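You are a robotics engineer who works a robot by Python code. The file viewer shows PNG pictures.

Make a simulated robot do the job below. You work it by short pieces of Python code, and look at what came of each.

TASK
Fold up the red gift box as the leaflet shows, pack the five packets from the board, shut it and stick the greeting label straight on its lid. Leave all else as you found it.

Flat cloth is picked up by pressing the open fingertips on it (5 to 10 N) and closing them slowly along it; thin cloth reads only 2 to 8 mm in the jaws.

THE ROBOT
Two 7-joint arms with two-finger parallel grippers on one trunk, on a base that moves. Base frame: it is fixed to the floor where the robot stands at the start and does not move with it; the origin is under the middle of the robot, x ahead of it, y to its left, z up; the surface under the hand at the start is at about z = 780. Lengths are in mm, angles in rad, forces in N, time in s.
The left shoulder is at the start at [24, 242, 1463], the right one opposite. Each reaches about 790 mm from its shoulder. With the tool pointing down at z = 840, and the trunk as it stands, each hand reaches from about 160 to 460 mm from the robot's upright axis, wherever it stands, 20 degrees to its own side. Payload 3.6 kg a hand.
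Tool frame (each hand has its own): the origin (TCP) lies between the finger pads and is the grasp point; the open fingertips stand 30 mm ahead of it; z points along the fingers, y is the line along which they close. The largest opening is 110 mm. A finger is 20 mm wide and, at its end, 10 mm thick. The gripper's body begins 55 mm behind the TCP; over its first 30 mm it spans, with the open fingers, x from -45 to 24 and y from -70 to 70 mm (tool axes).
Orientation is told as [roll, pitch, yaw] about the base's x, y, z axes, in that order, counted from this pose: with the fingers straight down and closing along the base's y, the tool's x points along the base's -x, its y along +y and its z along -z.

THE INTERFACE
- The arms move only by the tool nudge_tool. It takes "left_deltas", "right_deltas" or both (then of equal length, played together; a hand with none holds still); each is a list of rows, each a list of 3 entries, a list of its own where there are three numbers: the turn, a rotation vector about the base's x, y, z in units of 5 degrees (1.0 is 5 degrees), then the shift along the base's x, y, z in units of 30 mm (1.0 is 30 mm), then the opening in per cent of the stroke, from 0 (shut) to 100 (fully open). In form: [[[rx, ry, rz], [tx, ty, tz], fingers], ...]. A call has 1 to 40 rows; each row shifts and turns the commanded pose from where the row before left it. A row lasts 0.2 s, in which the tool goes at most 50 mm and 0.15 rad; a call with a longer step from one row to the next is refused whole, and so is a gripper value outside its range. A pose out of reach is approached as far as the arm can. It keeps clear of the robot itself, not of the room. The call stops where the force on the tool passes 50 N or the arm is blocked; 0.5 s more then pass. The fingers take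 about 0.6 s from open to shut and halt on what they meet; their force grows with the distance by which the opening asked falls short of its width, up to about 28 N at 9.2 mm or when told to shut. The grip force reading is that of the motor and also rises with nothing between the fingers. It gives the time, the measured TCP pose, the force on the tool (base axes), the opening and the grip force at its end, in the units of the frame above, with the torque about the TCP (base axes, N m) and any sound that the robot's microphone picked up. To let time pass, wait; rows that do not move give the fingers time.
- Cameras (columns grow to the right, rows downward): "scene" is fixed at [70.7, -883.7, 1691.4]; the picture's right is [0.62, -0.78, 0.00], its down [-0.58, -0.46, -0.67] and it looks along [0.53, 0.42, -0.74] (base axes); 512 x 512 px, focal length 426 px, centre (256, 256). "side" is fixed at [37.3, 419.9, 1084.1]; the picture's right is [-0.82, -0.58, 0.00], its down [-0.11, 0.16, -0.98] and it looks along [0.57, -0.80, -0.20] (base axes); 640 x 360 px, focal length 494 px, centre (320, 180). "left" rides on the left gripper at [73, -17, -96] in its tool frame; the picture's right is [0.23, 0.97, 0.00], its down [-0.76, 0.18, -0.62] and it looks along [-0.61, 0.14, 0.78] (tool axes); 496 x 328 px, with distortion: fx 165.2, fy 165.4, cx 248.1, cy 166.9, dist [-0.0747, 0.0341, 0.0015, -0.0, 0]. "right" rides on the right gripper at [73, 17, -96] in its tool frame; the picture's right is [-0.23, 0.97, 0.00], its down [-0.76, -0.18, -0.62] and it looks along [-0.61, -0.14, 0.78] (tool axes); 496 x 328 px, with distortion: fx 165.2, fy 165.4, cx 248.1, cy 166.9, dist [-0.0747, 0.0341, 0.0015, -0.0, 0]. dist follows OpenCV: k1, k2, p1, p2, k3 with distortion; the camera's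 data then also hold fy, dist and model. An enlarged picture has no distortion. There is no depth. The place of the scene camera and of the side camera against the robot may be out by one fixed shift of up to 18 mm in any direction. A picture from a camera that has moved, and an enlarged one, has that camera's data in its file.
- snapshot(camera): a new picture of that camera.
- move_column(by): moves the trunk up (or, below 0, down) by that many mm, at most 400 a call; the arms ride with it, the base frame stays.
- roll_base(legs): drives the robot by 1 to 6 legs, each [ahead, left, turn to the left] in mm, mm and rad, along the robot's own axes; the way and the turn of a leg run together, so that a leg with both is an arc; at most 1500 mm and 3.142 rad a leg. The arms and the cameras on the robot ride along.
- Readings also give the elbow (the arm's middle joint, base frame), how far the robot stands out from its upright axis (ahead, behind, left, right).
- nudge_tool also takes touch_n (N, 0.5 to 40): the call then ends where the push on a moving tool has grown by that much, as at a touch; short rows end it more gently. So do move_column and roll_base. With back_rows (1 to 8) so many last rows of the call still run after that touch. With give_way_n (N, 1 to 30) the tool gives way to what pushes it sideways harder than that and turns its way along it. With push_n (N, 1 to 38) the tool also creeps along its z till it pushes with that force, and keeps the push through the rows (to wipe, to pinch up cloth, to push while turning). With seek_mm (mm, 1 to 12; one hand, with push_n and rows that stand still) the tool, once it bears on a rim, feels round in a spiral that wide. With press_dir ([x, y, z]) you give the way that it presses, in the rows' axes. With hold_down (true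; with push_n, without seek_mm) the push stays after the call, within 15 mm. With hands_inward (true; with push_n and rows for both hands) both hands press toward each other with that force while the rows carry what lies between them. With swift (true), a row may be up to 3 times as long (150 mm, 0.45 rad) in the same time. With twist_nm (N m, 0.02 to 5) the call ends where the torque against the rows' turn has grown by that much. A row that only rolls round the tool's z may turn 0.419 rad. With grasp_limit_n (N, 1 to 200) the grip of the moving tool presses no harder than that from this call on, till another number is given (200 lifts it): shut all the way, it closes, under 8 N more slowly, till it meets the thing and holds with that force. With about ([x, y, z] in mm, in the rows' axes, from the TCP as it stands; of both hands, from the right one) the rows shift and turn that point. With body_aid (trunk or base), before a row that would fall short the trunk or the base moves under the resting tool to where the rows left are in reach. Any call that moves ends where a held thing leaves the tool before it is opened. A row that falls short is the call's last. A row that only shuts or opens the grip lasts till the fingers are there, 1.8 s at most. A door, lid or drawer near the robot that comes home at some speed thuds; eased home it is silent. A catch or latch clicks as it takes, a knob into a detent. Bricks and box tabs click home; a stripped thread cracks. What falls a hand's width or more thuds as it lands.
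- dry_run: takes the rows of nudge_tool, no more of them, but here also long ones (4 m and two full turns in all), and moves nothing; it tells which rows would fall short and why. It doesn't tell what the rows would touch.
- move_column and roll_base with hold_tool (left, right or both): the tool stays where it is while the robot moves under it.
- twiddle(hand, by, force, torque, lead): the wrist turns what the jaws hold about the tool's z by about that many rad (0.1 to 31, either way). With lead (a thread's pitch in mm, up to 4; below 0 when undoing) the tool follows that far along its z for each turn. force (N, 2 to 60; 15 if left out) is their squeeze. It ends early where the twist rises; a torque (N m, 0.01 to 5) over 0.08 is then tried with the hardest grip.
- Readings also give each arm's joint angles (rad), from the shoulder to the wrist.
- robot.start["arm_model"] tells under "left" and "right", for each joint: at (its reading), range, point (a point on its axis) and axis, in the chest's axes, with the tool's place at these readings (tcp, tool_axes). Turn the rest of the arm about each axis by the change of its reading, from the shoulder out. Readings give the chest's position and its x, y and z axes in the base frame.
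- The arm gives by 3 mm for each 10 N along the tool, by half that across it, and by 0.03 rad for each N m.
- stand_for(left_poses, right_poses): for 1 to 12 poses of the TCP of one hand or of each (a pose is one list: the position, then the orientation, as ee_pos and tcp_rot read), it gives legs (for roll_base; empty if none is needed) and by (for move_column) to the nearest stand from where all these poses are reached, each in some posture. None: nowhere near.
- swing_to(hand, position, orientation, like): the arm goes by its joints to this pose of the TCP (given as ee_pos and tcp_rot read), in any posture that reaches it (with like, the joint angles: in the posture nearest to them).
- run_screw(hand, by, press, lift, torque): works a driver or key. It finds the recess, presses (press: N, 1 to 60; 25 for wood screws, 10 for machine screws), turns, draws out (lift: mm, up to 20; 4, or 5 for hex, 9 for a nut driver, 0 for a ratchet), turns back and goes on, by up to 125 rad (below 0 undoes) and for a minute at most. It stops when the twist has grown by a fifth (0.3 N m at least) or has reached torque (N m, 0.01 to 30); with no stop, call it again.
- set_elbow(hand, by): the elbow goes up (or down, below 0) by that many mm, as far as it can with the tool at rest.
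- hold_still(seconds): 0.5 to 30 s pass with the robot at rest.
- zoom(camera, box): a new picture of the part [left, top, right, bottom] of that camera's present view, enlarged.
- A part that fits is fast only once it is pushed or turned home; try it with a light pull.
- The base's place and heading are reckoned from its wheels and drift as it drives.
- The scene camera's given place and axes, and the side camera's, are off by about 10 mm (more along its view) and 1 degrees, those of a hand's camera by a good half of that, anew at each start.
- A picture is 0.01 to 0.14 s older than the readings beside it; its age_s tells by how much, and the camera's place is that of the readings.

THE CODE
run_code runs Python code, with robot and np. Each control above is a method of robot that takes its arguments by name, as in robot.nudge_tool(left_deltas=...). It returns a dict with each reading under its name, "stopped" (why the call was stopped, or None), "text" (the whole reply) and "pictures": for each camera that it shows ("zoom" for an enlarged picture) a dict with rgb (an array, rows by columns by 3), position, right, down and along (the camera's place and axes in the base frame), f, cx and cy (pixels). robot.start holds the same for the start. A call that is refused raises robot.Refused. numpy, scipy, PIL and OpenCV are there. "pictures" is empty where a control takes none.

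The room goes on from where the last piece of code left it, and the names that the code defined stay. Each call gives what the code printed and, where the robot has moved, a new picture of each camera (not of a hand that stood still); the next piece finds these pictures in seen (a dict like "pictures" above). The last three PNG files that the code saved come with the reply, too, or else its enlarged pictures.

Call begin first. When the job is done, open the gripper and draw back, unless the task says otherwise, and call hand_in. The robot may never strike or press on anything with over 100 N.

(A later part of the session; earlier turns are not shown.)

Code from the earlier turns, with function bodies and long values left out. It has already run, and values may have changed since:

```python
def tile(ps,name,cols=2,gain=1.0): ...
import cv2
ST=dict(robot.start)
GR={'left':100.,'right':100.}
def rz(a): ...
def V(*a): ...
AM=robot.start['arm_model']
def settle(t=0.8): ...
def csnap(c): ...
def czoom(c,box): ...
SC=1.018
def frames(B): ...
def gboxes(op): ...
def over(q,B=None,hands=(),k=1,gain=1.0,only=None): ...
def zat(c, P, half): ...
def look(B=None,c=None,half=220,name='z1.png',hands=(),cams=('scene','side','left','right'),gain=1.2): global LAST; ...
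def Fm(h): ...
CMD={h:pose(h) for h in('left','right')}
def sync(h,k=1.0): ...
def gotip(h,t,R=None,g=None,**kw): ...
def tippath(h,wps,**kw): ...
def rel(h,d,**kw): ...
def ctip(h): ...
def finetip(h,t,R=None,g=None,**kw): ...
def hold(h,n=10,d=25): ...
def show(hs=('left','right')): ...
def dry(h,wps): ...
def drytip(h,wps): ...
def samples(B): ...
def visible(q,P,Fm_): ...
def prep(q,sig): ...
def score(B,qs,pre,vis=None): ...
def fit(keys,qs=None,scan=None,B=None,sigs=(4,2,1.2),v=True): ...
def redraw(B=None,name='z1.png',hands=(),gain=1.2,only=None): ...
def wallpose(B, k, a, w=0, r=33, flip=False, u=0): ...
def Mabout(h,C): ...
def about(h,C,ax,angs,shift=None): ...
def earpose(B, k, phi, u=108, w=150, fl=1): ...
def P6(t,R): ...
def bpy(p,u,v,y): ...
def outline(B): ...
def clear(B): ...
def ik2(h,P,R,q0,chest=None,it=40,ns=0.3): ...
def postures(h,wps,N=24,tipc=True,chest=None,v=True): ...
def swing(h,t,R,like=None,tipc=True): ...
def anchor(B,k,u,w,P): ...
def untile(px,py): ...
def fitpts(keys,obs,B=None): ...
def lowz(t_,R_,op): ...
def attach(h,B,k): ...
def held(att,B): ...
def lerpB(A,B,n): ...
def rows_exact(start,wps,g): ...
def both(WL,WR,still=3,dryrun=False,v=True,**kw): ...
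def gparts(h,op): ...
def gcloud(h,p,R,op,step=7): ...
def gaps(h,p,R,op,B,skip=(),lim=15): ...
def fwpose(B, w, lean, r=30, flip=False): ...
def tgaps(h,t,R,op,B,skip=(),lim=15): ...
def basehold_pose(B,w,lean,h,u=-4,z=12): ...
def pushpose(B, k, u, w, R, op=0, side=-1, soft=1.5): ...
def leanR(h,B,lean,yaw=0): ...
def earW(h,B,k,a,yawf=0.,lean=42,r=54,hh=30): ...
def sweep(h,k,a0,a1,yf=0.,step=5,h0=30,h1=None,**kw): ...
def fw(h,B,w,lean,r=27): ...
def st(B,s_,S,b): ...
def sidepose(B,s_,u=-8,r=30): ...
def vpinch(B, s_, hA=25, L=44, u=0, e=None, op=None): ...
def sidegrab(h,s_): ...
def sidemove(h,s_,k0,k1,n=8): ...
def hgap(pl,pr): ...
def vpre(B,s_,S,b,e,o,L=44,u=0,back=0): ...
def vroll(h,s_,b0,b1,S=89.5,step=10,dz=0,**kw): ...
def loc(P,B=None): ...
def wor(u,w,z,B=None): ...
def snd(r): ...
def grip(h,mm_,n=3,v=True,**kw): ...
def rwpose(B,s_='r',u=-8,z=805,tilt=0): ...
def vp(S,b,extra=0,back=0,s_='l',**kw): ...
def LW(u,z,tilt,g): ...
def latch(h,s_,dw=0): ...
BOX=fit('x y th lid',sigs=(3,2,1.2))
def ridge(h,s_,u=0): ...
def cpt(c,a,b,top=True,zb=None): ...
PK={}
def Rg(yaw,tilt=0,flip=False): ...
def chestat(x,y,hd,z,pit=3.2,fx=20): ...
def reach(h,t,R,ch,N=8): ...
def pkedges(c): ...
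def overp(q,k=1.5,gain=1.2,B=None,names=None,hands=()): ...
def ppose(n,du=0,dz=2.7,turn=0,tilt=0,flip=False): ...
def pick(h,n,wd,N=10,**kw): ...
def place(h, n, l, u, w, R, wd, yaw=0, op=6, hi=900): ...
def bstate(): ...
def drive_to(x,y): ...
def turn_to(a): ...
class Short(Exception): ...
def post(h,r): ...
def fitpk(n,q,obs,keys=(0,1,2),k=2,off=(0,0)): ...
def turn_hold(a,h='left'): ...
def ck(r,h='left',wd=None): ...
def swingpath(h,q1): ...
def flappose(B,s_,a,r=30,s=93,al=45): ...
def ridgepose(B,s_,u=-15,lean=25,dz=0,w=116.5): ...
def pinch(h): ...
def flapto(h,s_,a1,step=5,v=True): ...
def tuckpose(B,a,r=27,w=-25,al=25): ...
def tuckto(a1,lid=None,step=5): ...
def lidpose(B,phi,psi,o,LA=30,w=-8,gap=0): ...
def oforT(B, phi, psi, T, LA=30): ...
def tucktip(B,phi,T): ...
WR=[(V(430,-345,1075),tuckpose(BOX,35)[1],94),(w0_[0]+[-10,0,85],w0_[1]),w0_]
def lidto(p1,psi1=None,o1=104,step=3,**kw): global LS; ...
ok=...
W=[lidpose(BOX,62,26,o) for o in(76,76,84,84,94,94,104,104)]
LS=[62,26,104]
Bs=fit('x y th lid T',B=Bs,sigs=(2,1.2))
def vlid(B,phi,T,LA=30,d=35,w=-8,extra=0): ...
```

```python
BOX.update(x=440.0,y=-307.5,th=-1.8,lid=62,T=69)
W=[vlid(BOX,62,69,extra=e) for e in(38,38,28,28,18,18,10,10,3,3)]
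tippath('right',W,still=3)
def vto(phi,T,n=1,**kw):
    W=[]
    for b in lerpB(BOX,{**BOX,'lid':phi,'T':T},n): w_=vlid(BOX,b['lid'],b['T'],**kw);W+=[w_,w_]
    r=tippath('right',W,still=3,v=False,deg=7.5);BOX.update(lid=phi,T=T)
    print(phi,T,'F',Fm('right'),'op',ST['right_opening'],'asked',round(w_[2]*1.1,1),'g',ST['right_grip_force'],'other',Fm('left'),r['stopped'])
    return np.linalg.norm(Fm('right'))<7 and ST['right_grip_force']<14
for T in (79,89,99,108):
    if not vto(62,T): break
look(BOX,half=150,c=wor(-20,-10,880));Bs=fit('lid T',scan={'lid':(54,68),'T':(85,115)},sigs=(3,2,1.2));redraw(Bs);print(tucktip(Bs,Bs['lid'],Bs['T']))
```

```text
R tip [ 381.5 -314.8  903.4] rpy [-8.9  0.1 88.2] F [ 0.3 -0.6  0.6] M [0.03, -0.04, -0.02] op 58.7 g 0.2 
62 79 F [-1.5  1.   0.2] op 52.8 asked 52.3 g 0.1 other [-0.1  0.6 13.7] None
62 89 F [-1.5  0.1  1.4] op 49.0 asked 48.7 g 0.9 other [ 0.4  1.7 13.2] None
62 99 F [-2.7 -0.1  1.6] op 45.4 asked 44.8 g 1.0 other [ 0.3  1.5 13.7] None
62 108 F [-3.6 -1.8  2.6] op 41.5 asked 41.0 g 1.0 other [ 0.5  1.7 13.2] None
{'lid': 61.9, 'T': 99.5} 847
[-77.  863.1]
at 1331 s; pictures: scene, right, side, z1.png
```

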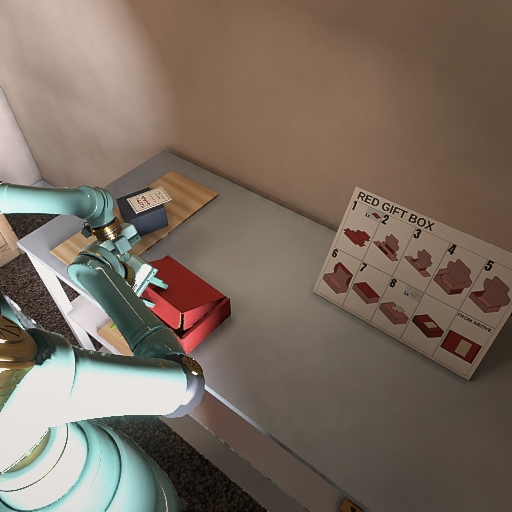

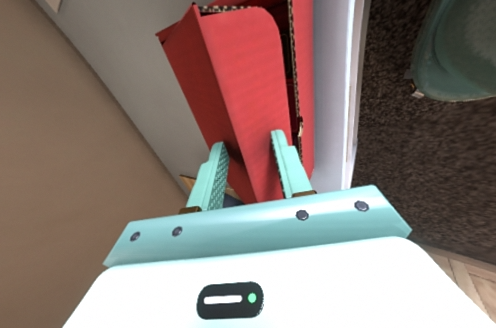

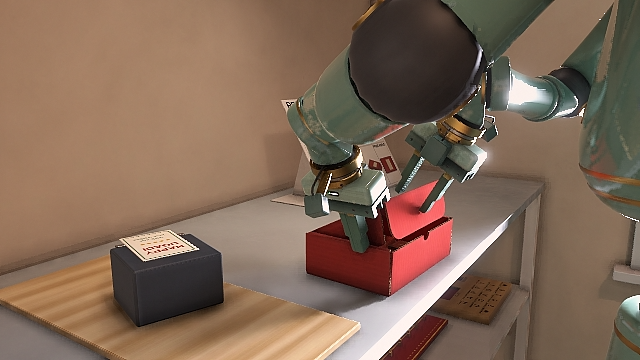

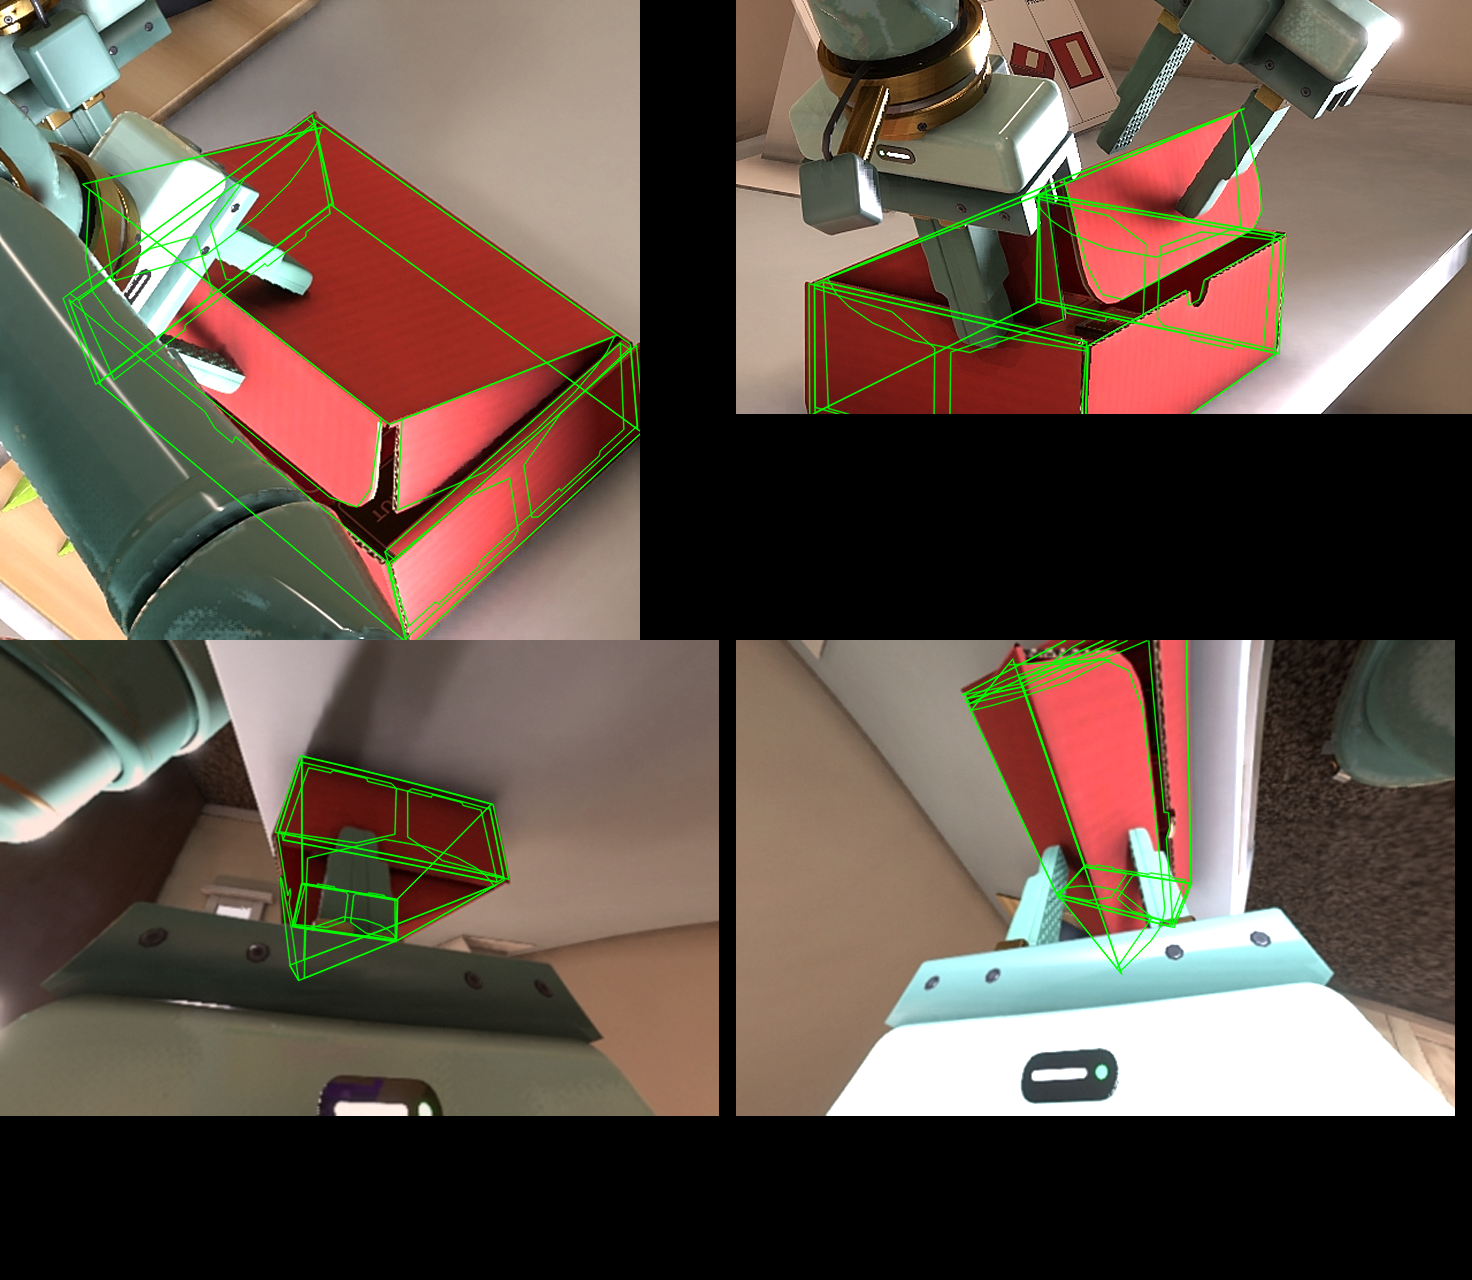

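```python
ok=vto(62,116)
look(BOX,half=150,c=wor(-20,-10,880));Bs=fit('lid T',scan={'lid':(54,68),'T':(85,115)},sigs=(3,2,1.2));tt_=tucktip(Bs,Bs['lid'],Bs['T']);print(tt_)
if ok and tt_[0]>-73.5:
    for p in (64.5,67,69,71):
        if not vto(p,116): break
    look(BOX,half=150,c=wor(-20,-10,880));Bs=fit('lid T',scan={'lid':(60,76),'T':(95,115)},B={**BOX,'T':105},sigs=(3,2,1.2));print(tucktip(Bs,Bs['lid'],Bs['T']))
redraw(None)
tile([over(zat('side',wor(-70,0,855),90),k=1.5,gain=1.3),over(zat('right',wor(-72,-60,860),70),k=2,gain=1.3)],'z2.png')
```

```text
62 116 F [-5.1 -0.1  2.2] op 38.2 asked 37.4 g 1.7 other [ 0.4  1.  13.1] None
{'lid': 61.1, 'T': 108.4} 828
[-67.5 862.5]
64.5 116 F [-3.7  0.2  1.3] op 38.3 asked 37.4 g 2.6 other [ 0.5  1.4 12.4] None
67 116 F [-2.4  0.6  1.7] op 37.9 asked 37.4 g 1.6 other [ 0.5  1.3 14. ] None
69 116 F [-1.3  0.5  0.7] op 37.9 asked 37.4 g 2.0 other [-0.5  1.4 12.6] None
71 116 F [-3.1 -1.5  0.6] op 38.2 asked 37.4 g 0.8 other [ 0.1  1.8 13.7] None
{'lid': 69.5, 'T': 96.9} 835
[-79.9 843.4]
at 1337 s; pictures: scene, right, side, z1.png, z2.png
```

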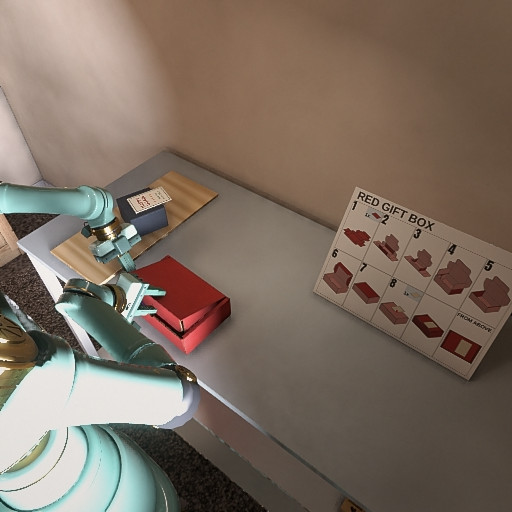

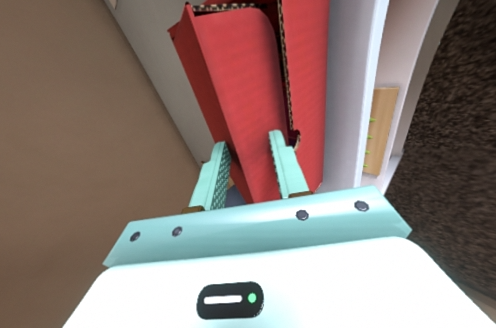

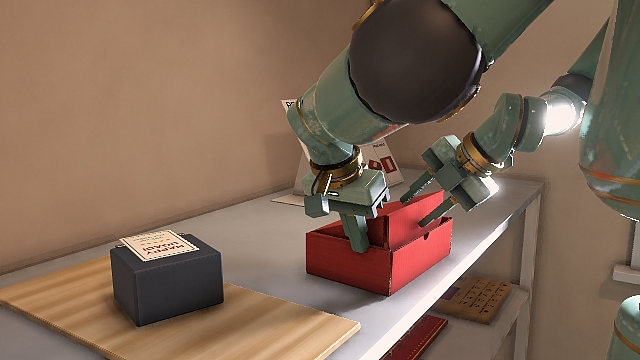

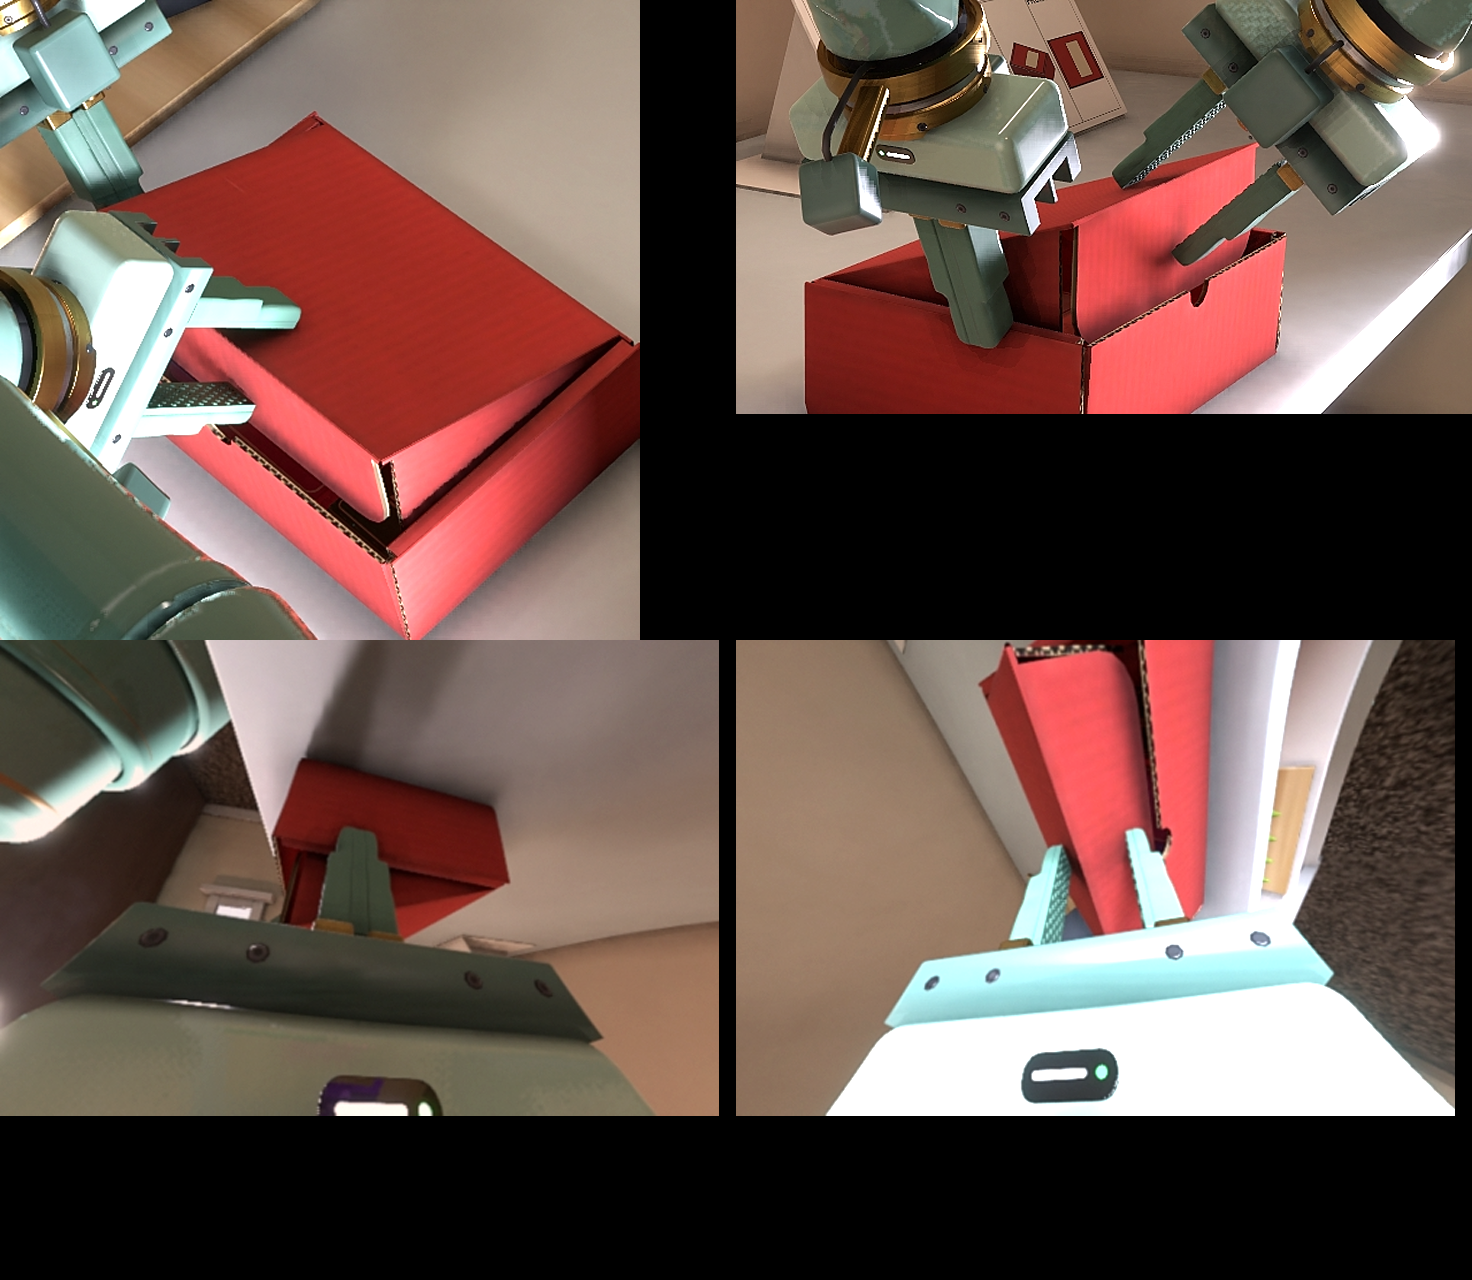

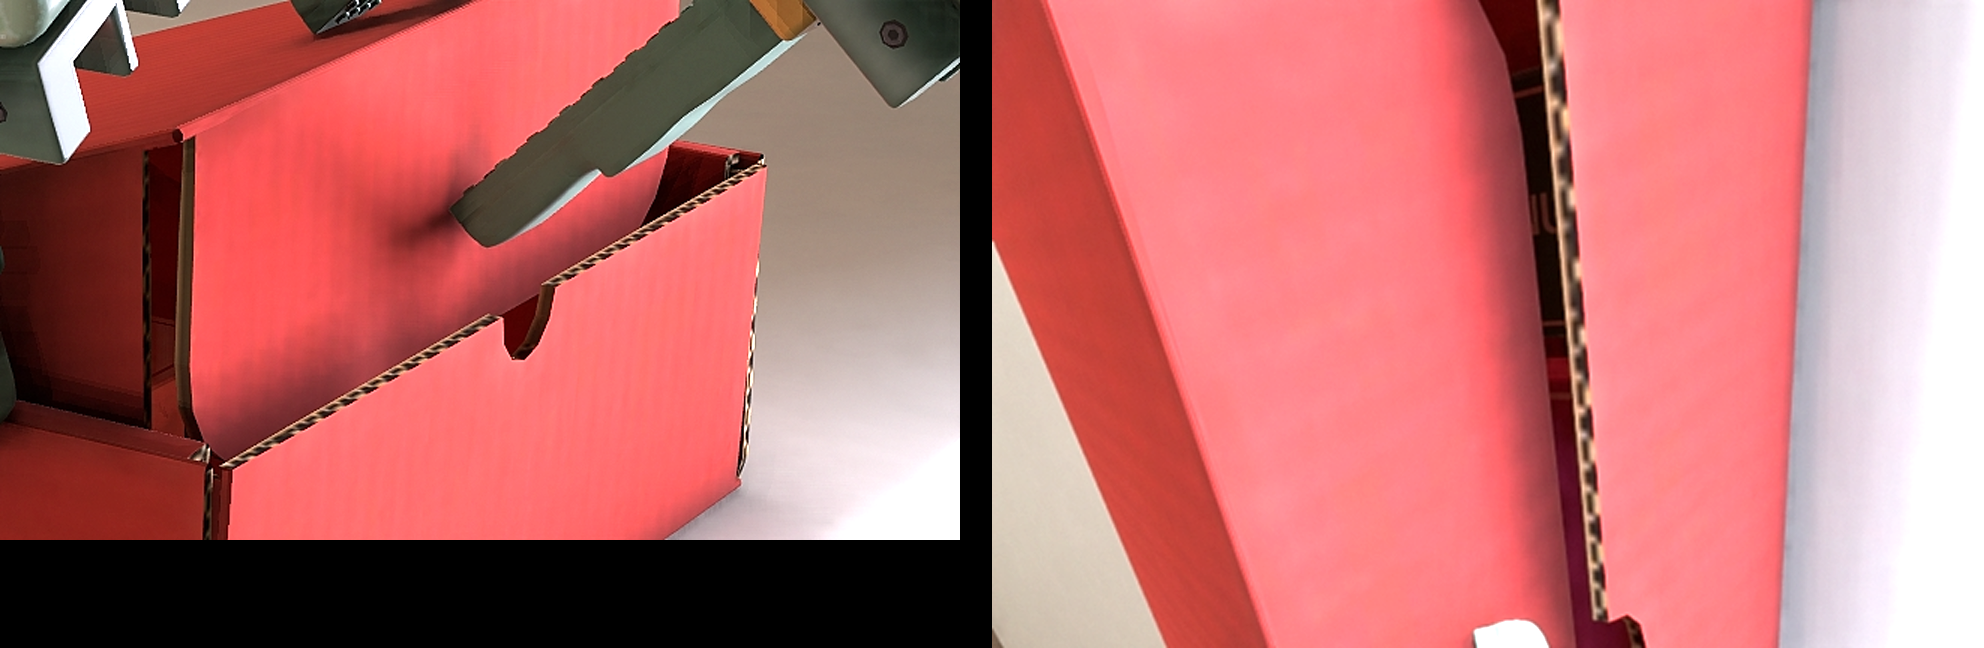

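```python
vto(72.5,116)
for T,d in((106,33),(95,31),(80,31),(65,35)):
    w_=vlid(BOX,72.5,T,d=d);print(tgaps('right',w_[0],w_[1],w_[2]*1.1,{**BOX,'T':102},skip=('lid','T')),end=' ')
    if not vto(72.5,T,d=d): break
psi=np.degrees(np.arccos(-CMD['right'][1][2,2]));LS=[72.5,psi,GR['right']*1.1];print(LS)
ok=lidto(72.5,12,62)
for p in (76,80):
    ok=ok and lidto(p,12,62,step=2)
BOX['T']=98
look(BOX,half=150,c=wor(-20,-10,860));redraw(None)
```

```text
72.5 116 F [-2.1 -1.9  0.3] op 38.3 asked 37.4 g 1.4 other [ 0.8  1.4 13.5] None
[(5, 'f1', 'F')] 72.5 106 F [-1.7 -0.3  0.9] op 41.0 asked 40.5 g 1.2 other [-0.1  2.3 13.4] None
[(10, 'f1', 'F')] 72.5 95 F [0.4 0.2 1. ] op 44.0 asked 43.6 g 1.2 other [-0.9  2.4 13.6] None
[] 72.5 80 F [1.1 0.7 1.2] op 49.2 asked 48.8 g 0.7 other [-0.7  0.4 13.6] None
[] 72.5 65 F [-0.5  0.1  0.7] op 57.1 asked 56.6 g 0.0 other [-0.3  1.4 12.9] None
[72.5, np.float64(17.673415381160375), np.float64(56.603591439580654)]
[72.5 12.  62. ] F [-0.3 -0.6  0.4] op 62.2 g 0.0 other [-0.9  2.5 14.1] None
[76. 12. 62.] F [-0.4 -0.2  1.1] op 62.2 g 1.0 other [ 0.4  1.7 14. ] None
[80. 12. 62.] F [ 0.4 -0.3  0.6] op 62.3 g 0.5 other [-0.4  0.7 13. ] None
at 1347 s; pictures: scene, right, side, z1.png
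```

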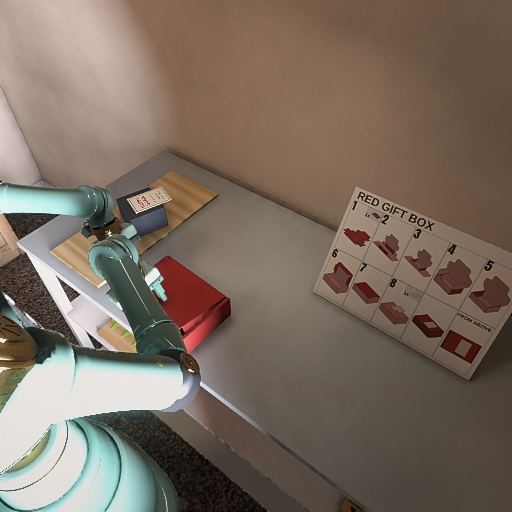

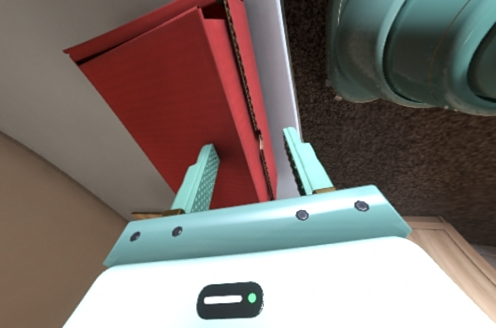

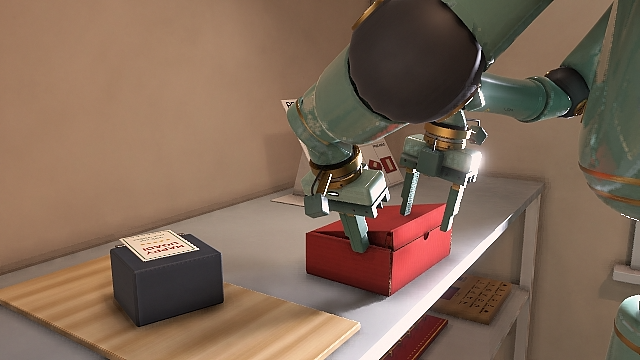

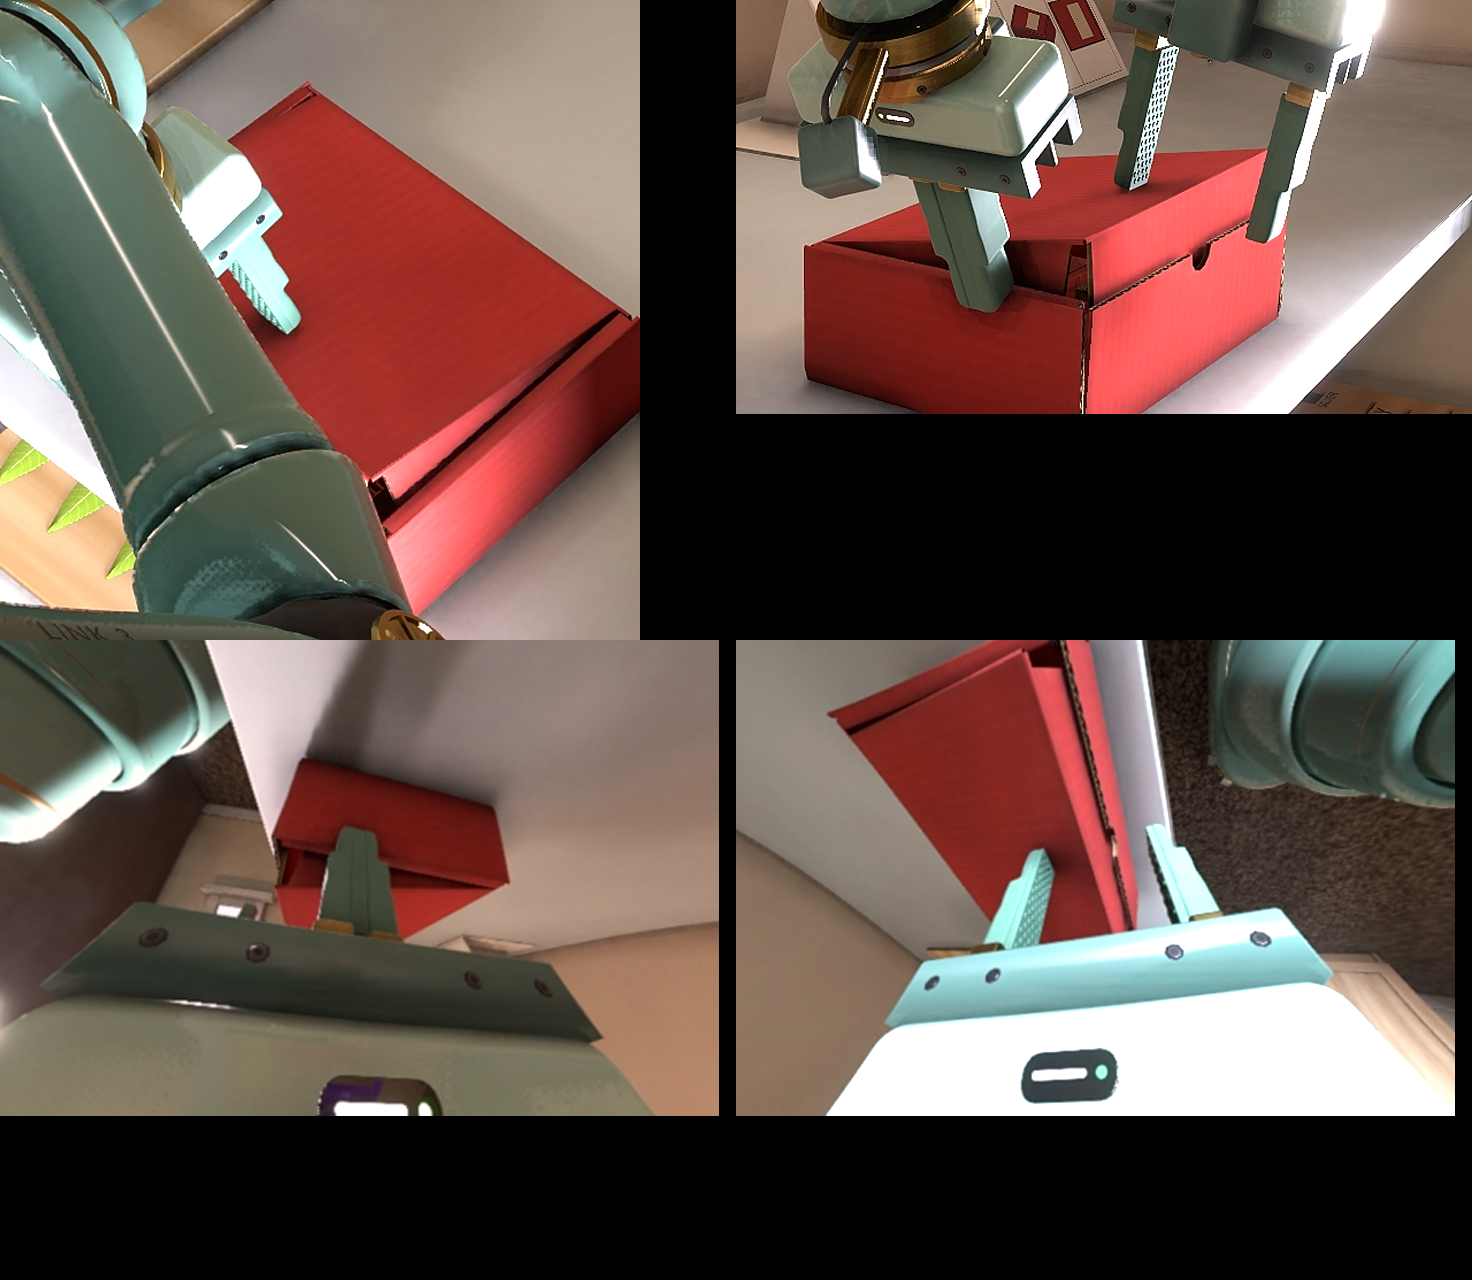

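```python
sync('left');rel('left',[0,6,18],mm=6,still=2,v=False);sync('left');rel('left',[-20,60,70],v=False);gotip('left',V(330,-40,990),Rg(-40),50,v=False)
ok=True
for p in (84,87,89,90.5):
    ok=ok and lidto(p,12,62,step=1.5)
za=zat('side',wor(-40,40,845),110)
rel('right',[0,0,15],mm=4,still=3);settle(2)
zb=zat('side',wor(-40,40,845),110)
gotip('right',wor(-60,-60,930),None,still=2,v=False)
BOX.update(lid=90,T=90)
look(BOX,half=150,c=wor(0,0,840));Bs=fit('x y th lid',scan={'lid':(80,92)},sigs=(3,2,1.2));redraw(None)
tile([over(za,k=1.5,gain=1.3),over(zb,k=1.5,gain=1.3)],'z2.png')
```

```text
[84. 12. 62.] F [ 0.5 -0.2  0.3] op 62.1 g 0.3 other [-0.4  0.1  0.5] None
[87. 12. 62.] F [0.4 0.  1.4] op 62.3 g 0.1 other [ 0.7  0.5 -1.5] None
[89. 12. 62.] F [-0.7 -0.5  1.6] op 61.7 g 0.0 other [-0.2  0.1 -0.8] None
[90.5 12.  62. ] F [ 0.4 -0.3  0.6] op 62.1 g 0.6 other [-0.1  0.9 -0.2] None
R tip [ 365.1 -312.5  859.3] rpy [-12.2  -0.1  88.2] F [0.5 0.3 0.3] M [0.01, -0.03, 0.04] op 62.1 g 0.1 
{'x': 441.1, 'y': -310.3, 'th': -1.8, 'lid': 89.3} 1057
at 1363 s; pictures: scene, right, left, side, z1.png, z2.png
```

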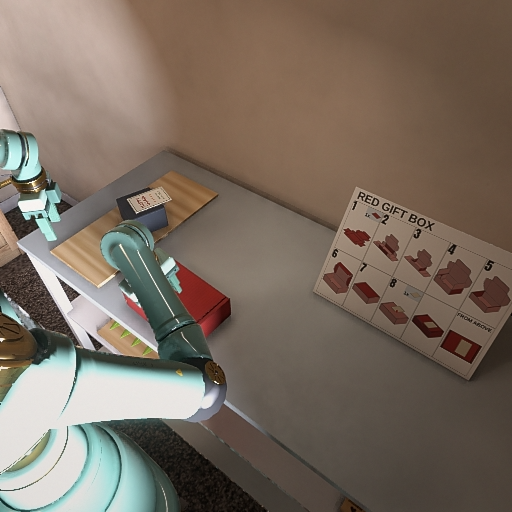

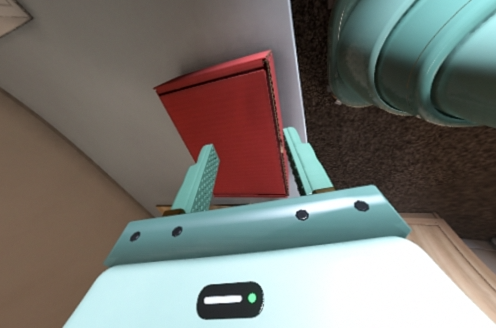

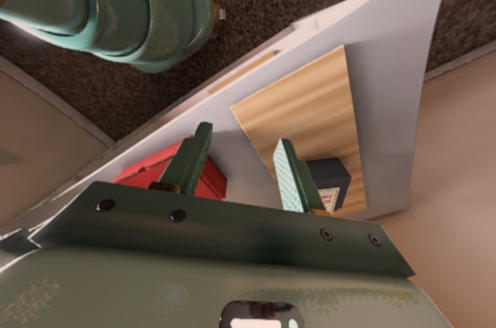

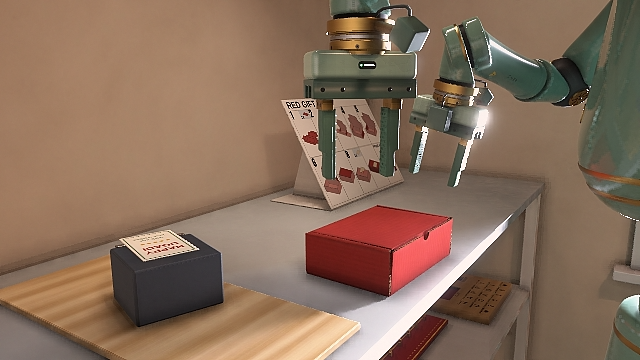

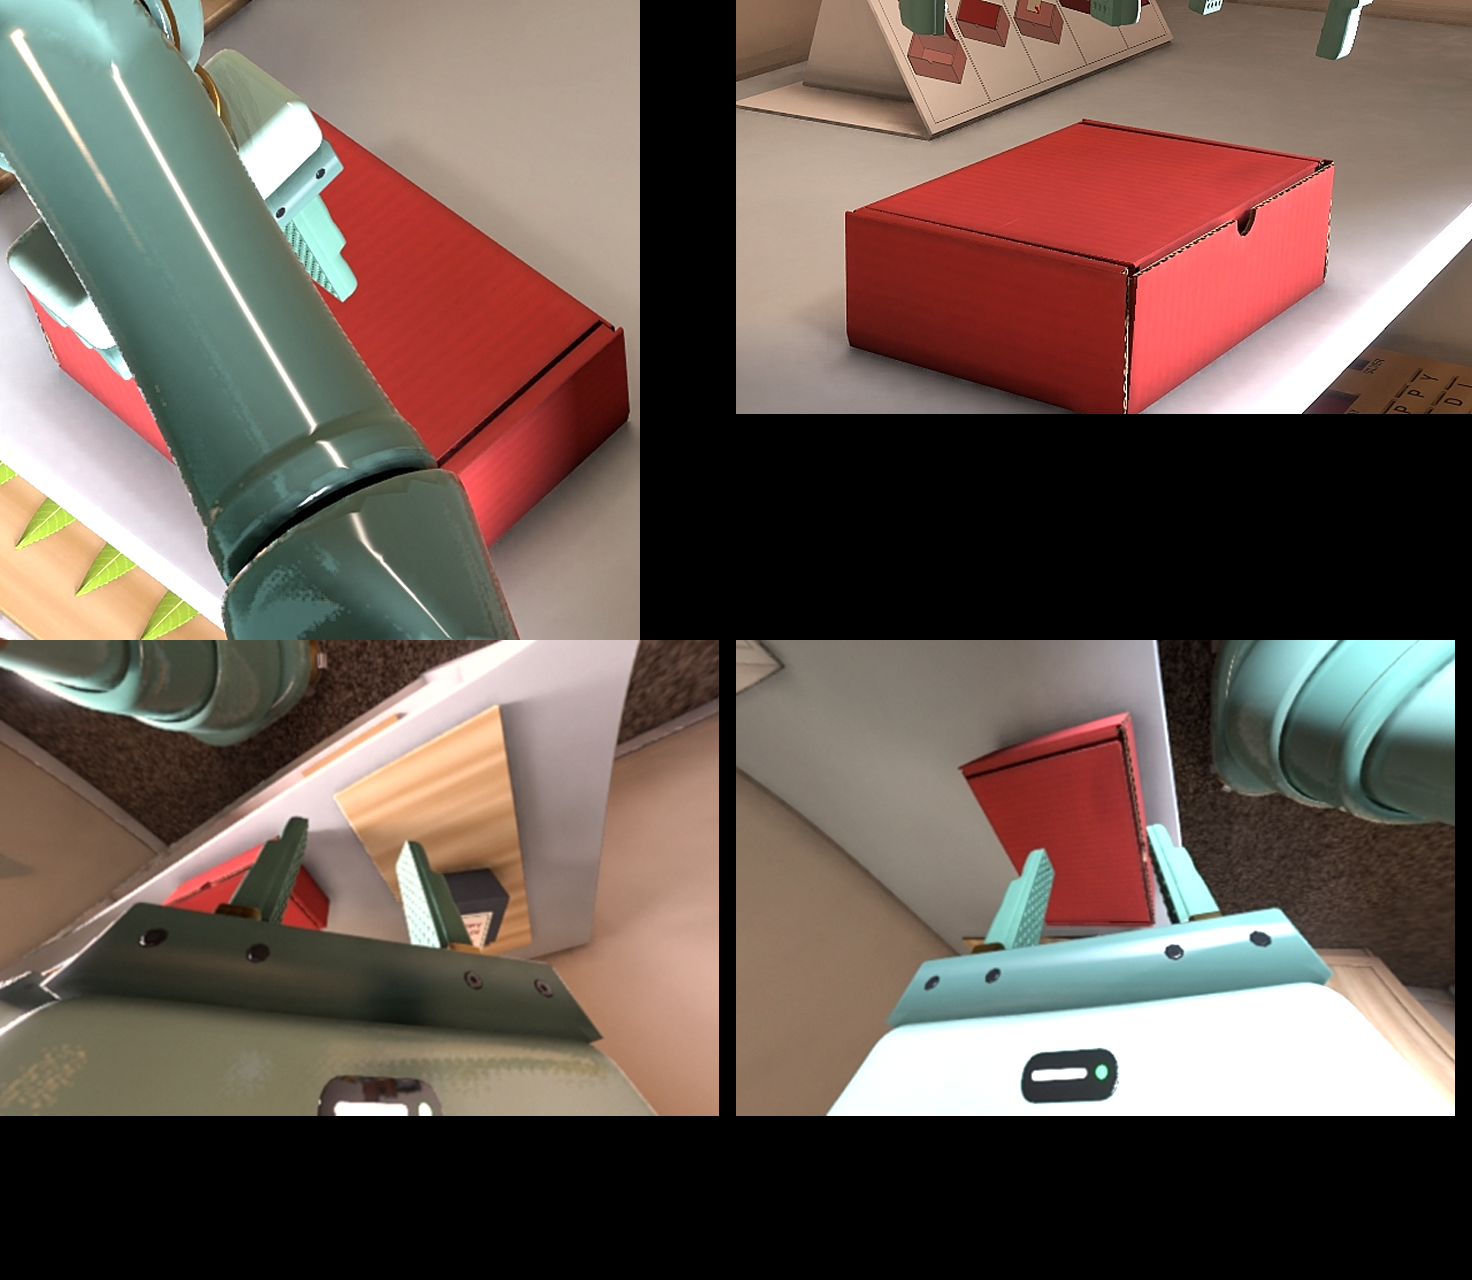

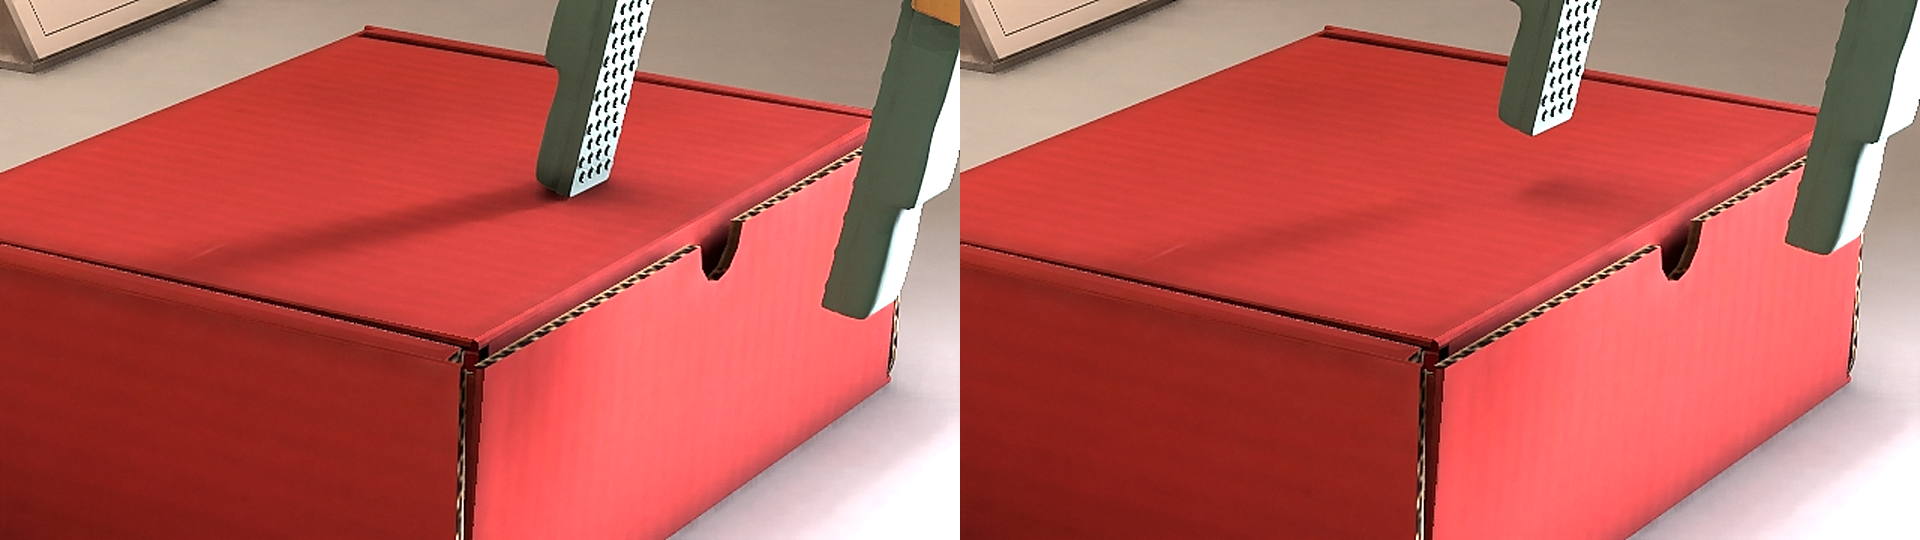

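```python
show();print(bstate(),BOX,PK.get('disp'))
a=csnap('scene');b=csnap('side')
z1=zat('scene',V(640,7,866),110);z2=zat('side',V(640,7,850),130)
tile([a,b,z1,z2],'z1.png',gain=1.15)
```

```text
L tip [330.2 -39.9 989.1] rpy [  0.2   0.  -40. ] F [-0.3  0.3  0.4] M [-0.02, -0.02, -0.02] op 55.3 g 0.0 
R tip [ 377.9 -364.5  928.1] rpy [-12.2  -0.1  88.2] F [ 0.6 -0.5  0.6] M [0.0, 0.02, -0.01] op 62.1 g 0.2 
[   1.8 -306.6    0. ] {'x': 440.0, 'y': -307.5, 'th': -1.8, 'z': 781.7, 'F': 90, 'B': 90, 'lid': 90, 'T': 90, 'eFl': 90, 'eBl': 90, 'Sl': 90, 'ml': 90, 'Il': 90, 'fl': 93, 'eFr': 90, 'eBr': 90, 'Sr': 90, 'mr': 90, 'Ir': 90, 'fr': 94, 'pitch': 0, 'roll': 0} [604.2  13.6 -17.9 109.5 117.1 864.6 791. ]
at 1363 s; pictures: z1.png
```

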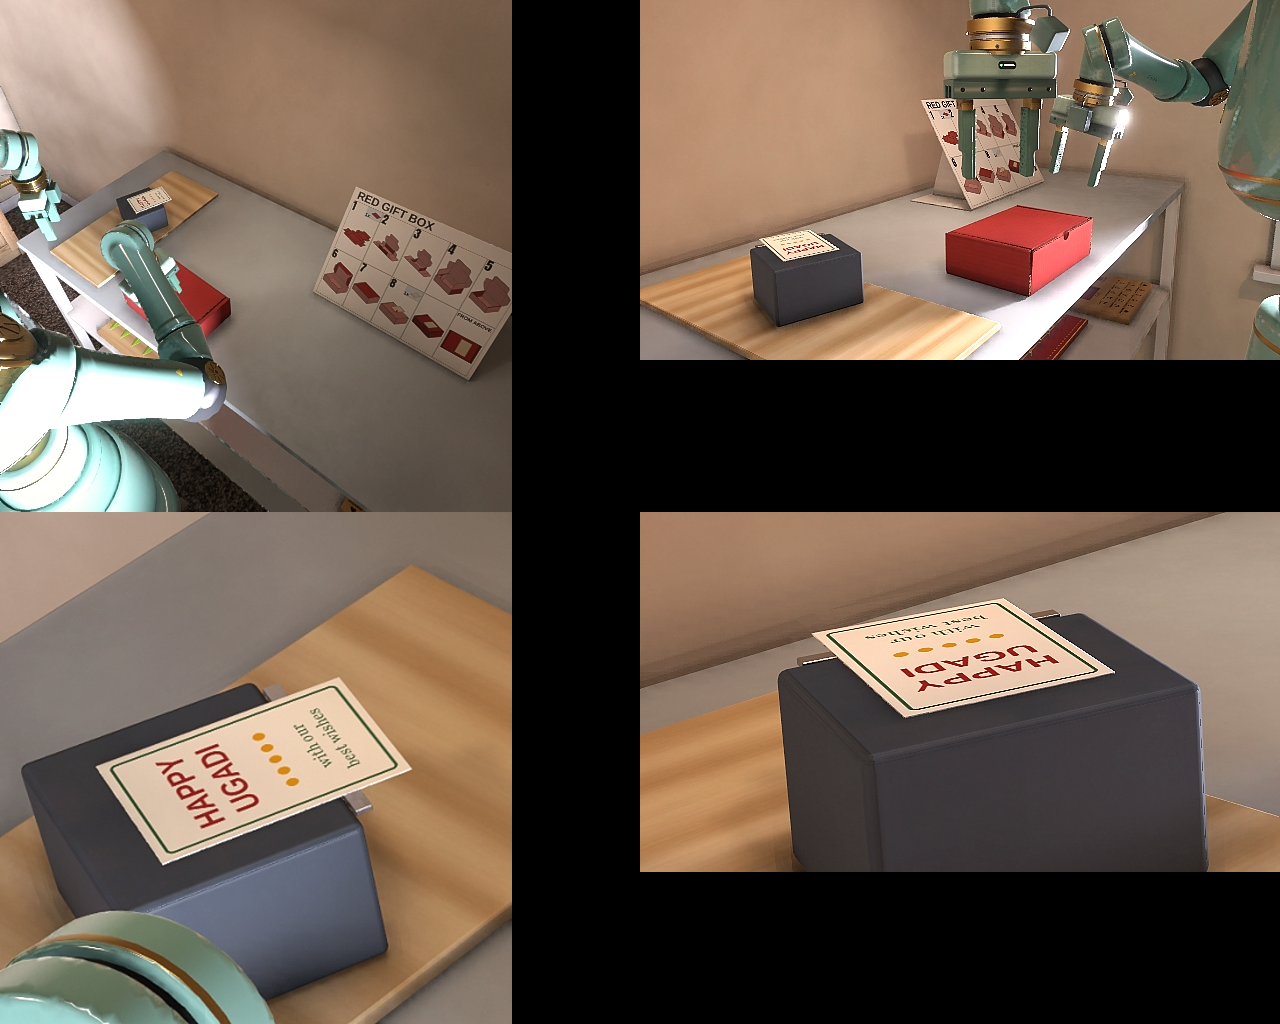

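```python
z1=czoom('scene',[372,275,457,360]);z2=czoom('scene',[420,295,505,380])
tile([cv2.resize(z1['rgb'],None,fx=1.5,fy=1.5,interpolation=cv2.INTER_CUBIC),cv2.resize(z2['rgb'],None,fx=1.5,fy=1.5,interpolation=cv2.INTER_CUBIC)],'z1.png',gain=1.4)
print(robot.start['text'][:3000])
print(AM['left']['range'])
```

```text
clock: 0.0
left_ee_pos: [406.7, 62.9, 1009.6]
left_tcp_rot: [0.0, 0.0, -0.001]
left_force: [-0.1, -0.1, 0.2]
left_moment: [0.0, -0.03, 0.02]
left_opening: 110.2
left_grip_force: 0.0
left_joint angles: [0.337, -0.131, -0.438, 1.386, 0.777, -2.157, 1.211]
left_elbow: [148.3, 188.2, 1181.9]
right_ee_pos: [360.4, -309.7, 999.9]
right_tcp_rot: [0.001, 0.0, 0.0]
right_force: [0.0, 1.3, 0.2]
right_moment: [-0.03, -0.02, -0.02]
right_opening: 110.1
right_grip_force: 0.0
right_joint angles: [0.124, -0.099, 0.312, 1.709, 2.211, 2.238, 2.012]
right_elbow: [87.6, -218.9, 1157.3]
trunk travel left (down, up): [-576.0, 187.0]
robot x, y, heading: [-0.0, -0.9, 0.0]
stands out: [463.0, 274.0, 302.0, 379.0]
chest position: [3.6, -0.8, 1462.9]
chest axes: [[0.9999, 0.0, -0.0105], [0.0, 1.0, 0.0001], [0.0105, -0.0001, 0.9999]]
[[-1.15192, 2.96706], [-0.40143, 2.56563], [-2.56563, 2.56563], [0.03491, 2.51327], [-2.86234, 2.86234], [-2.86234, 2.86234], [-3.00197, 3.00197]]
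at 1363 s; pictures: z1.png
```

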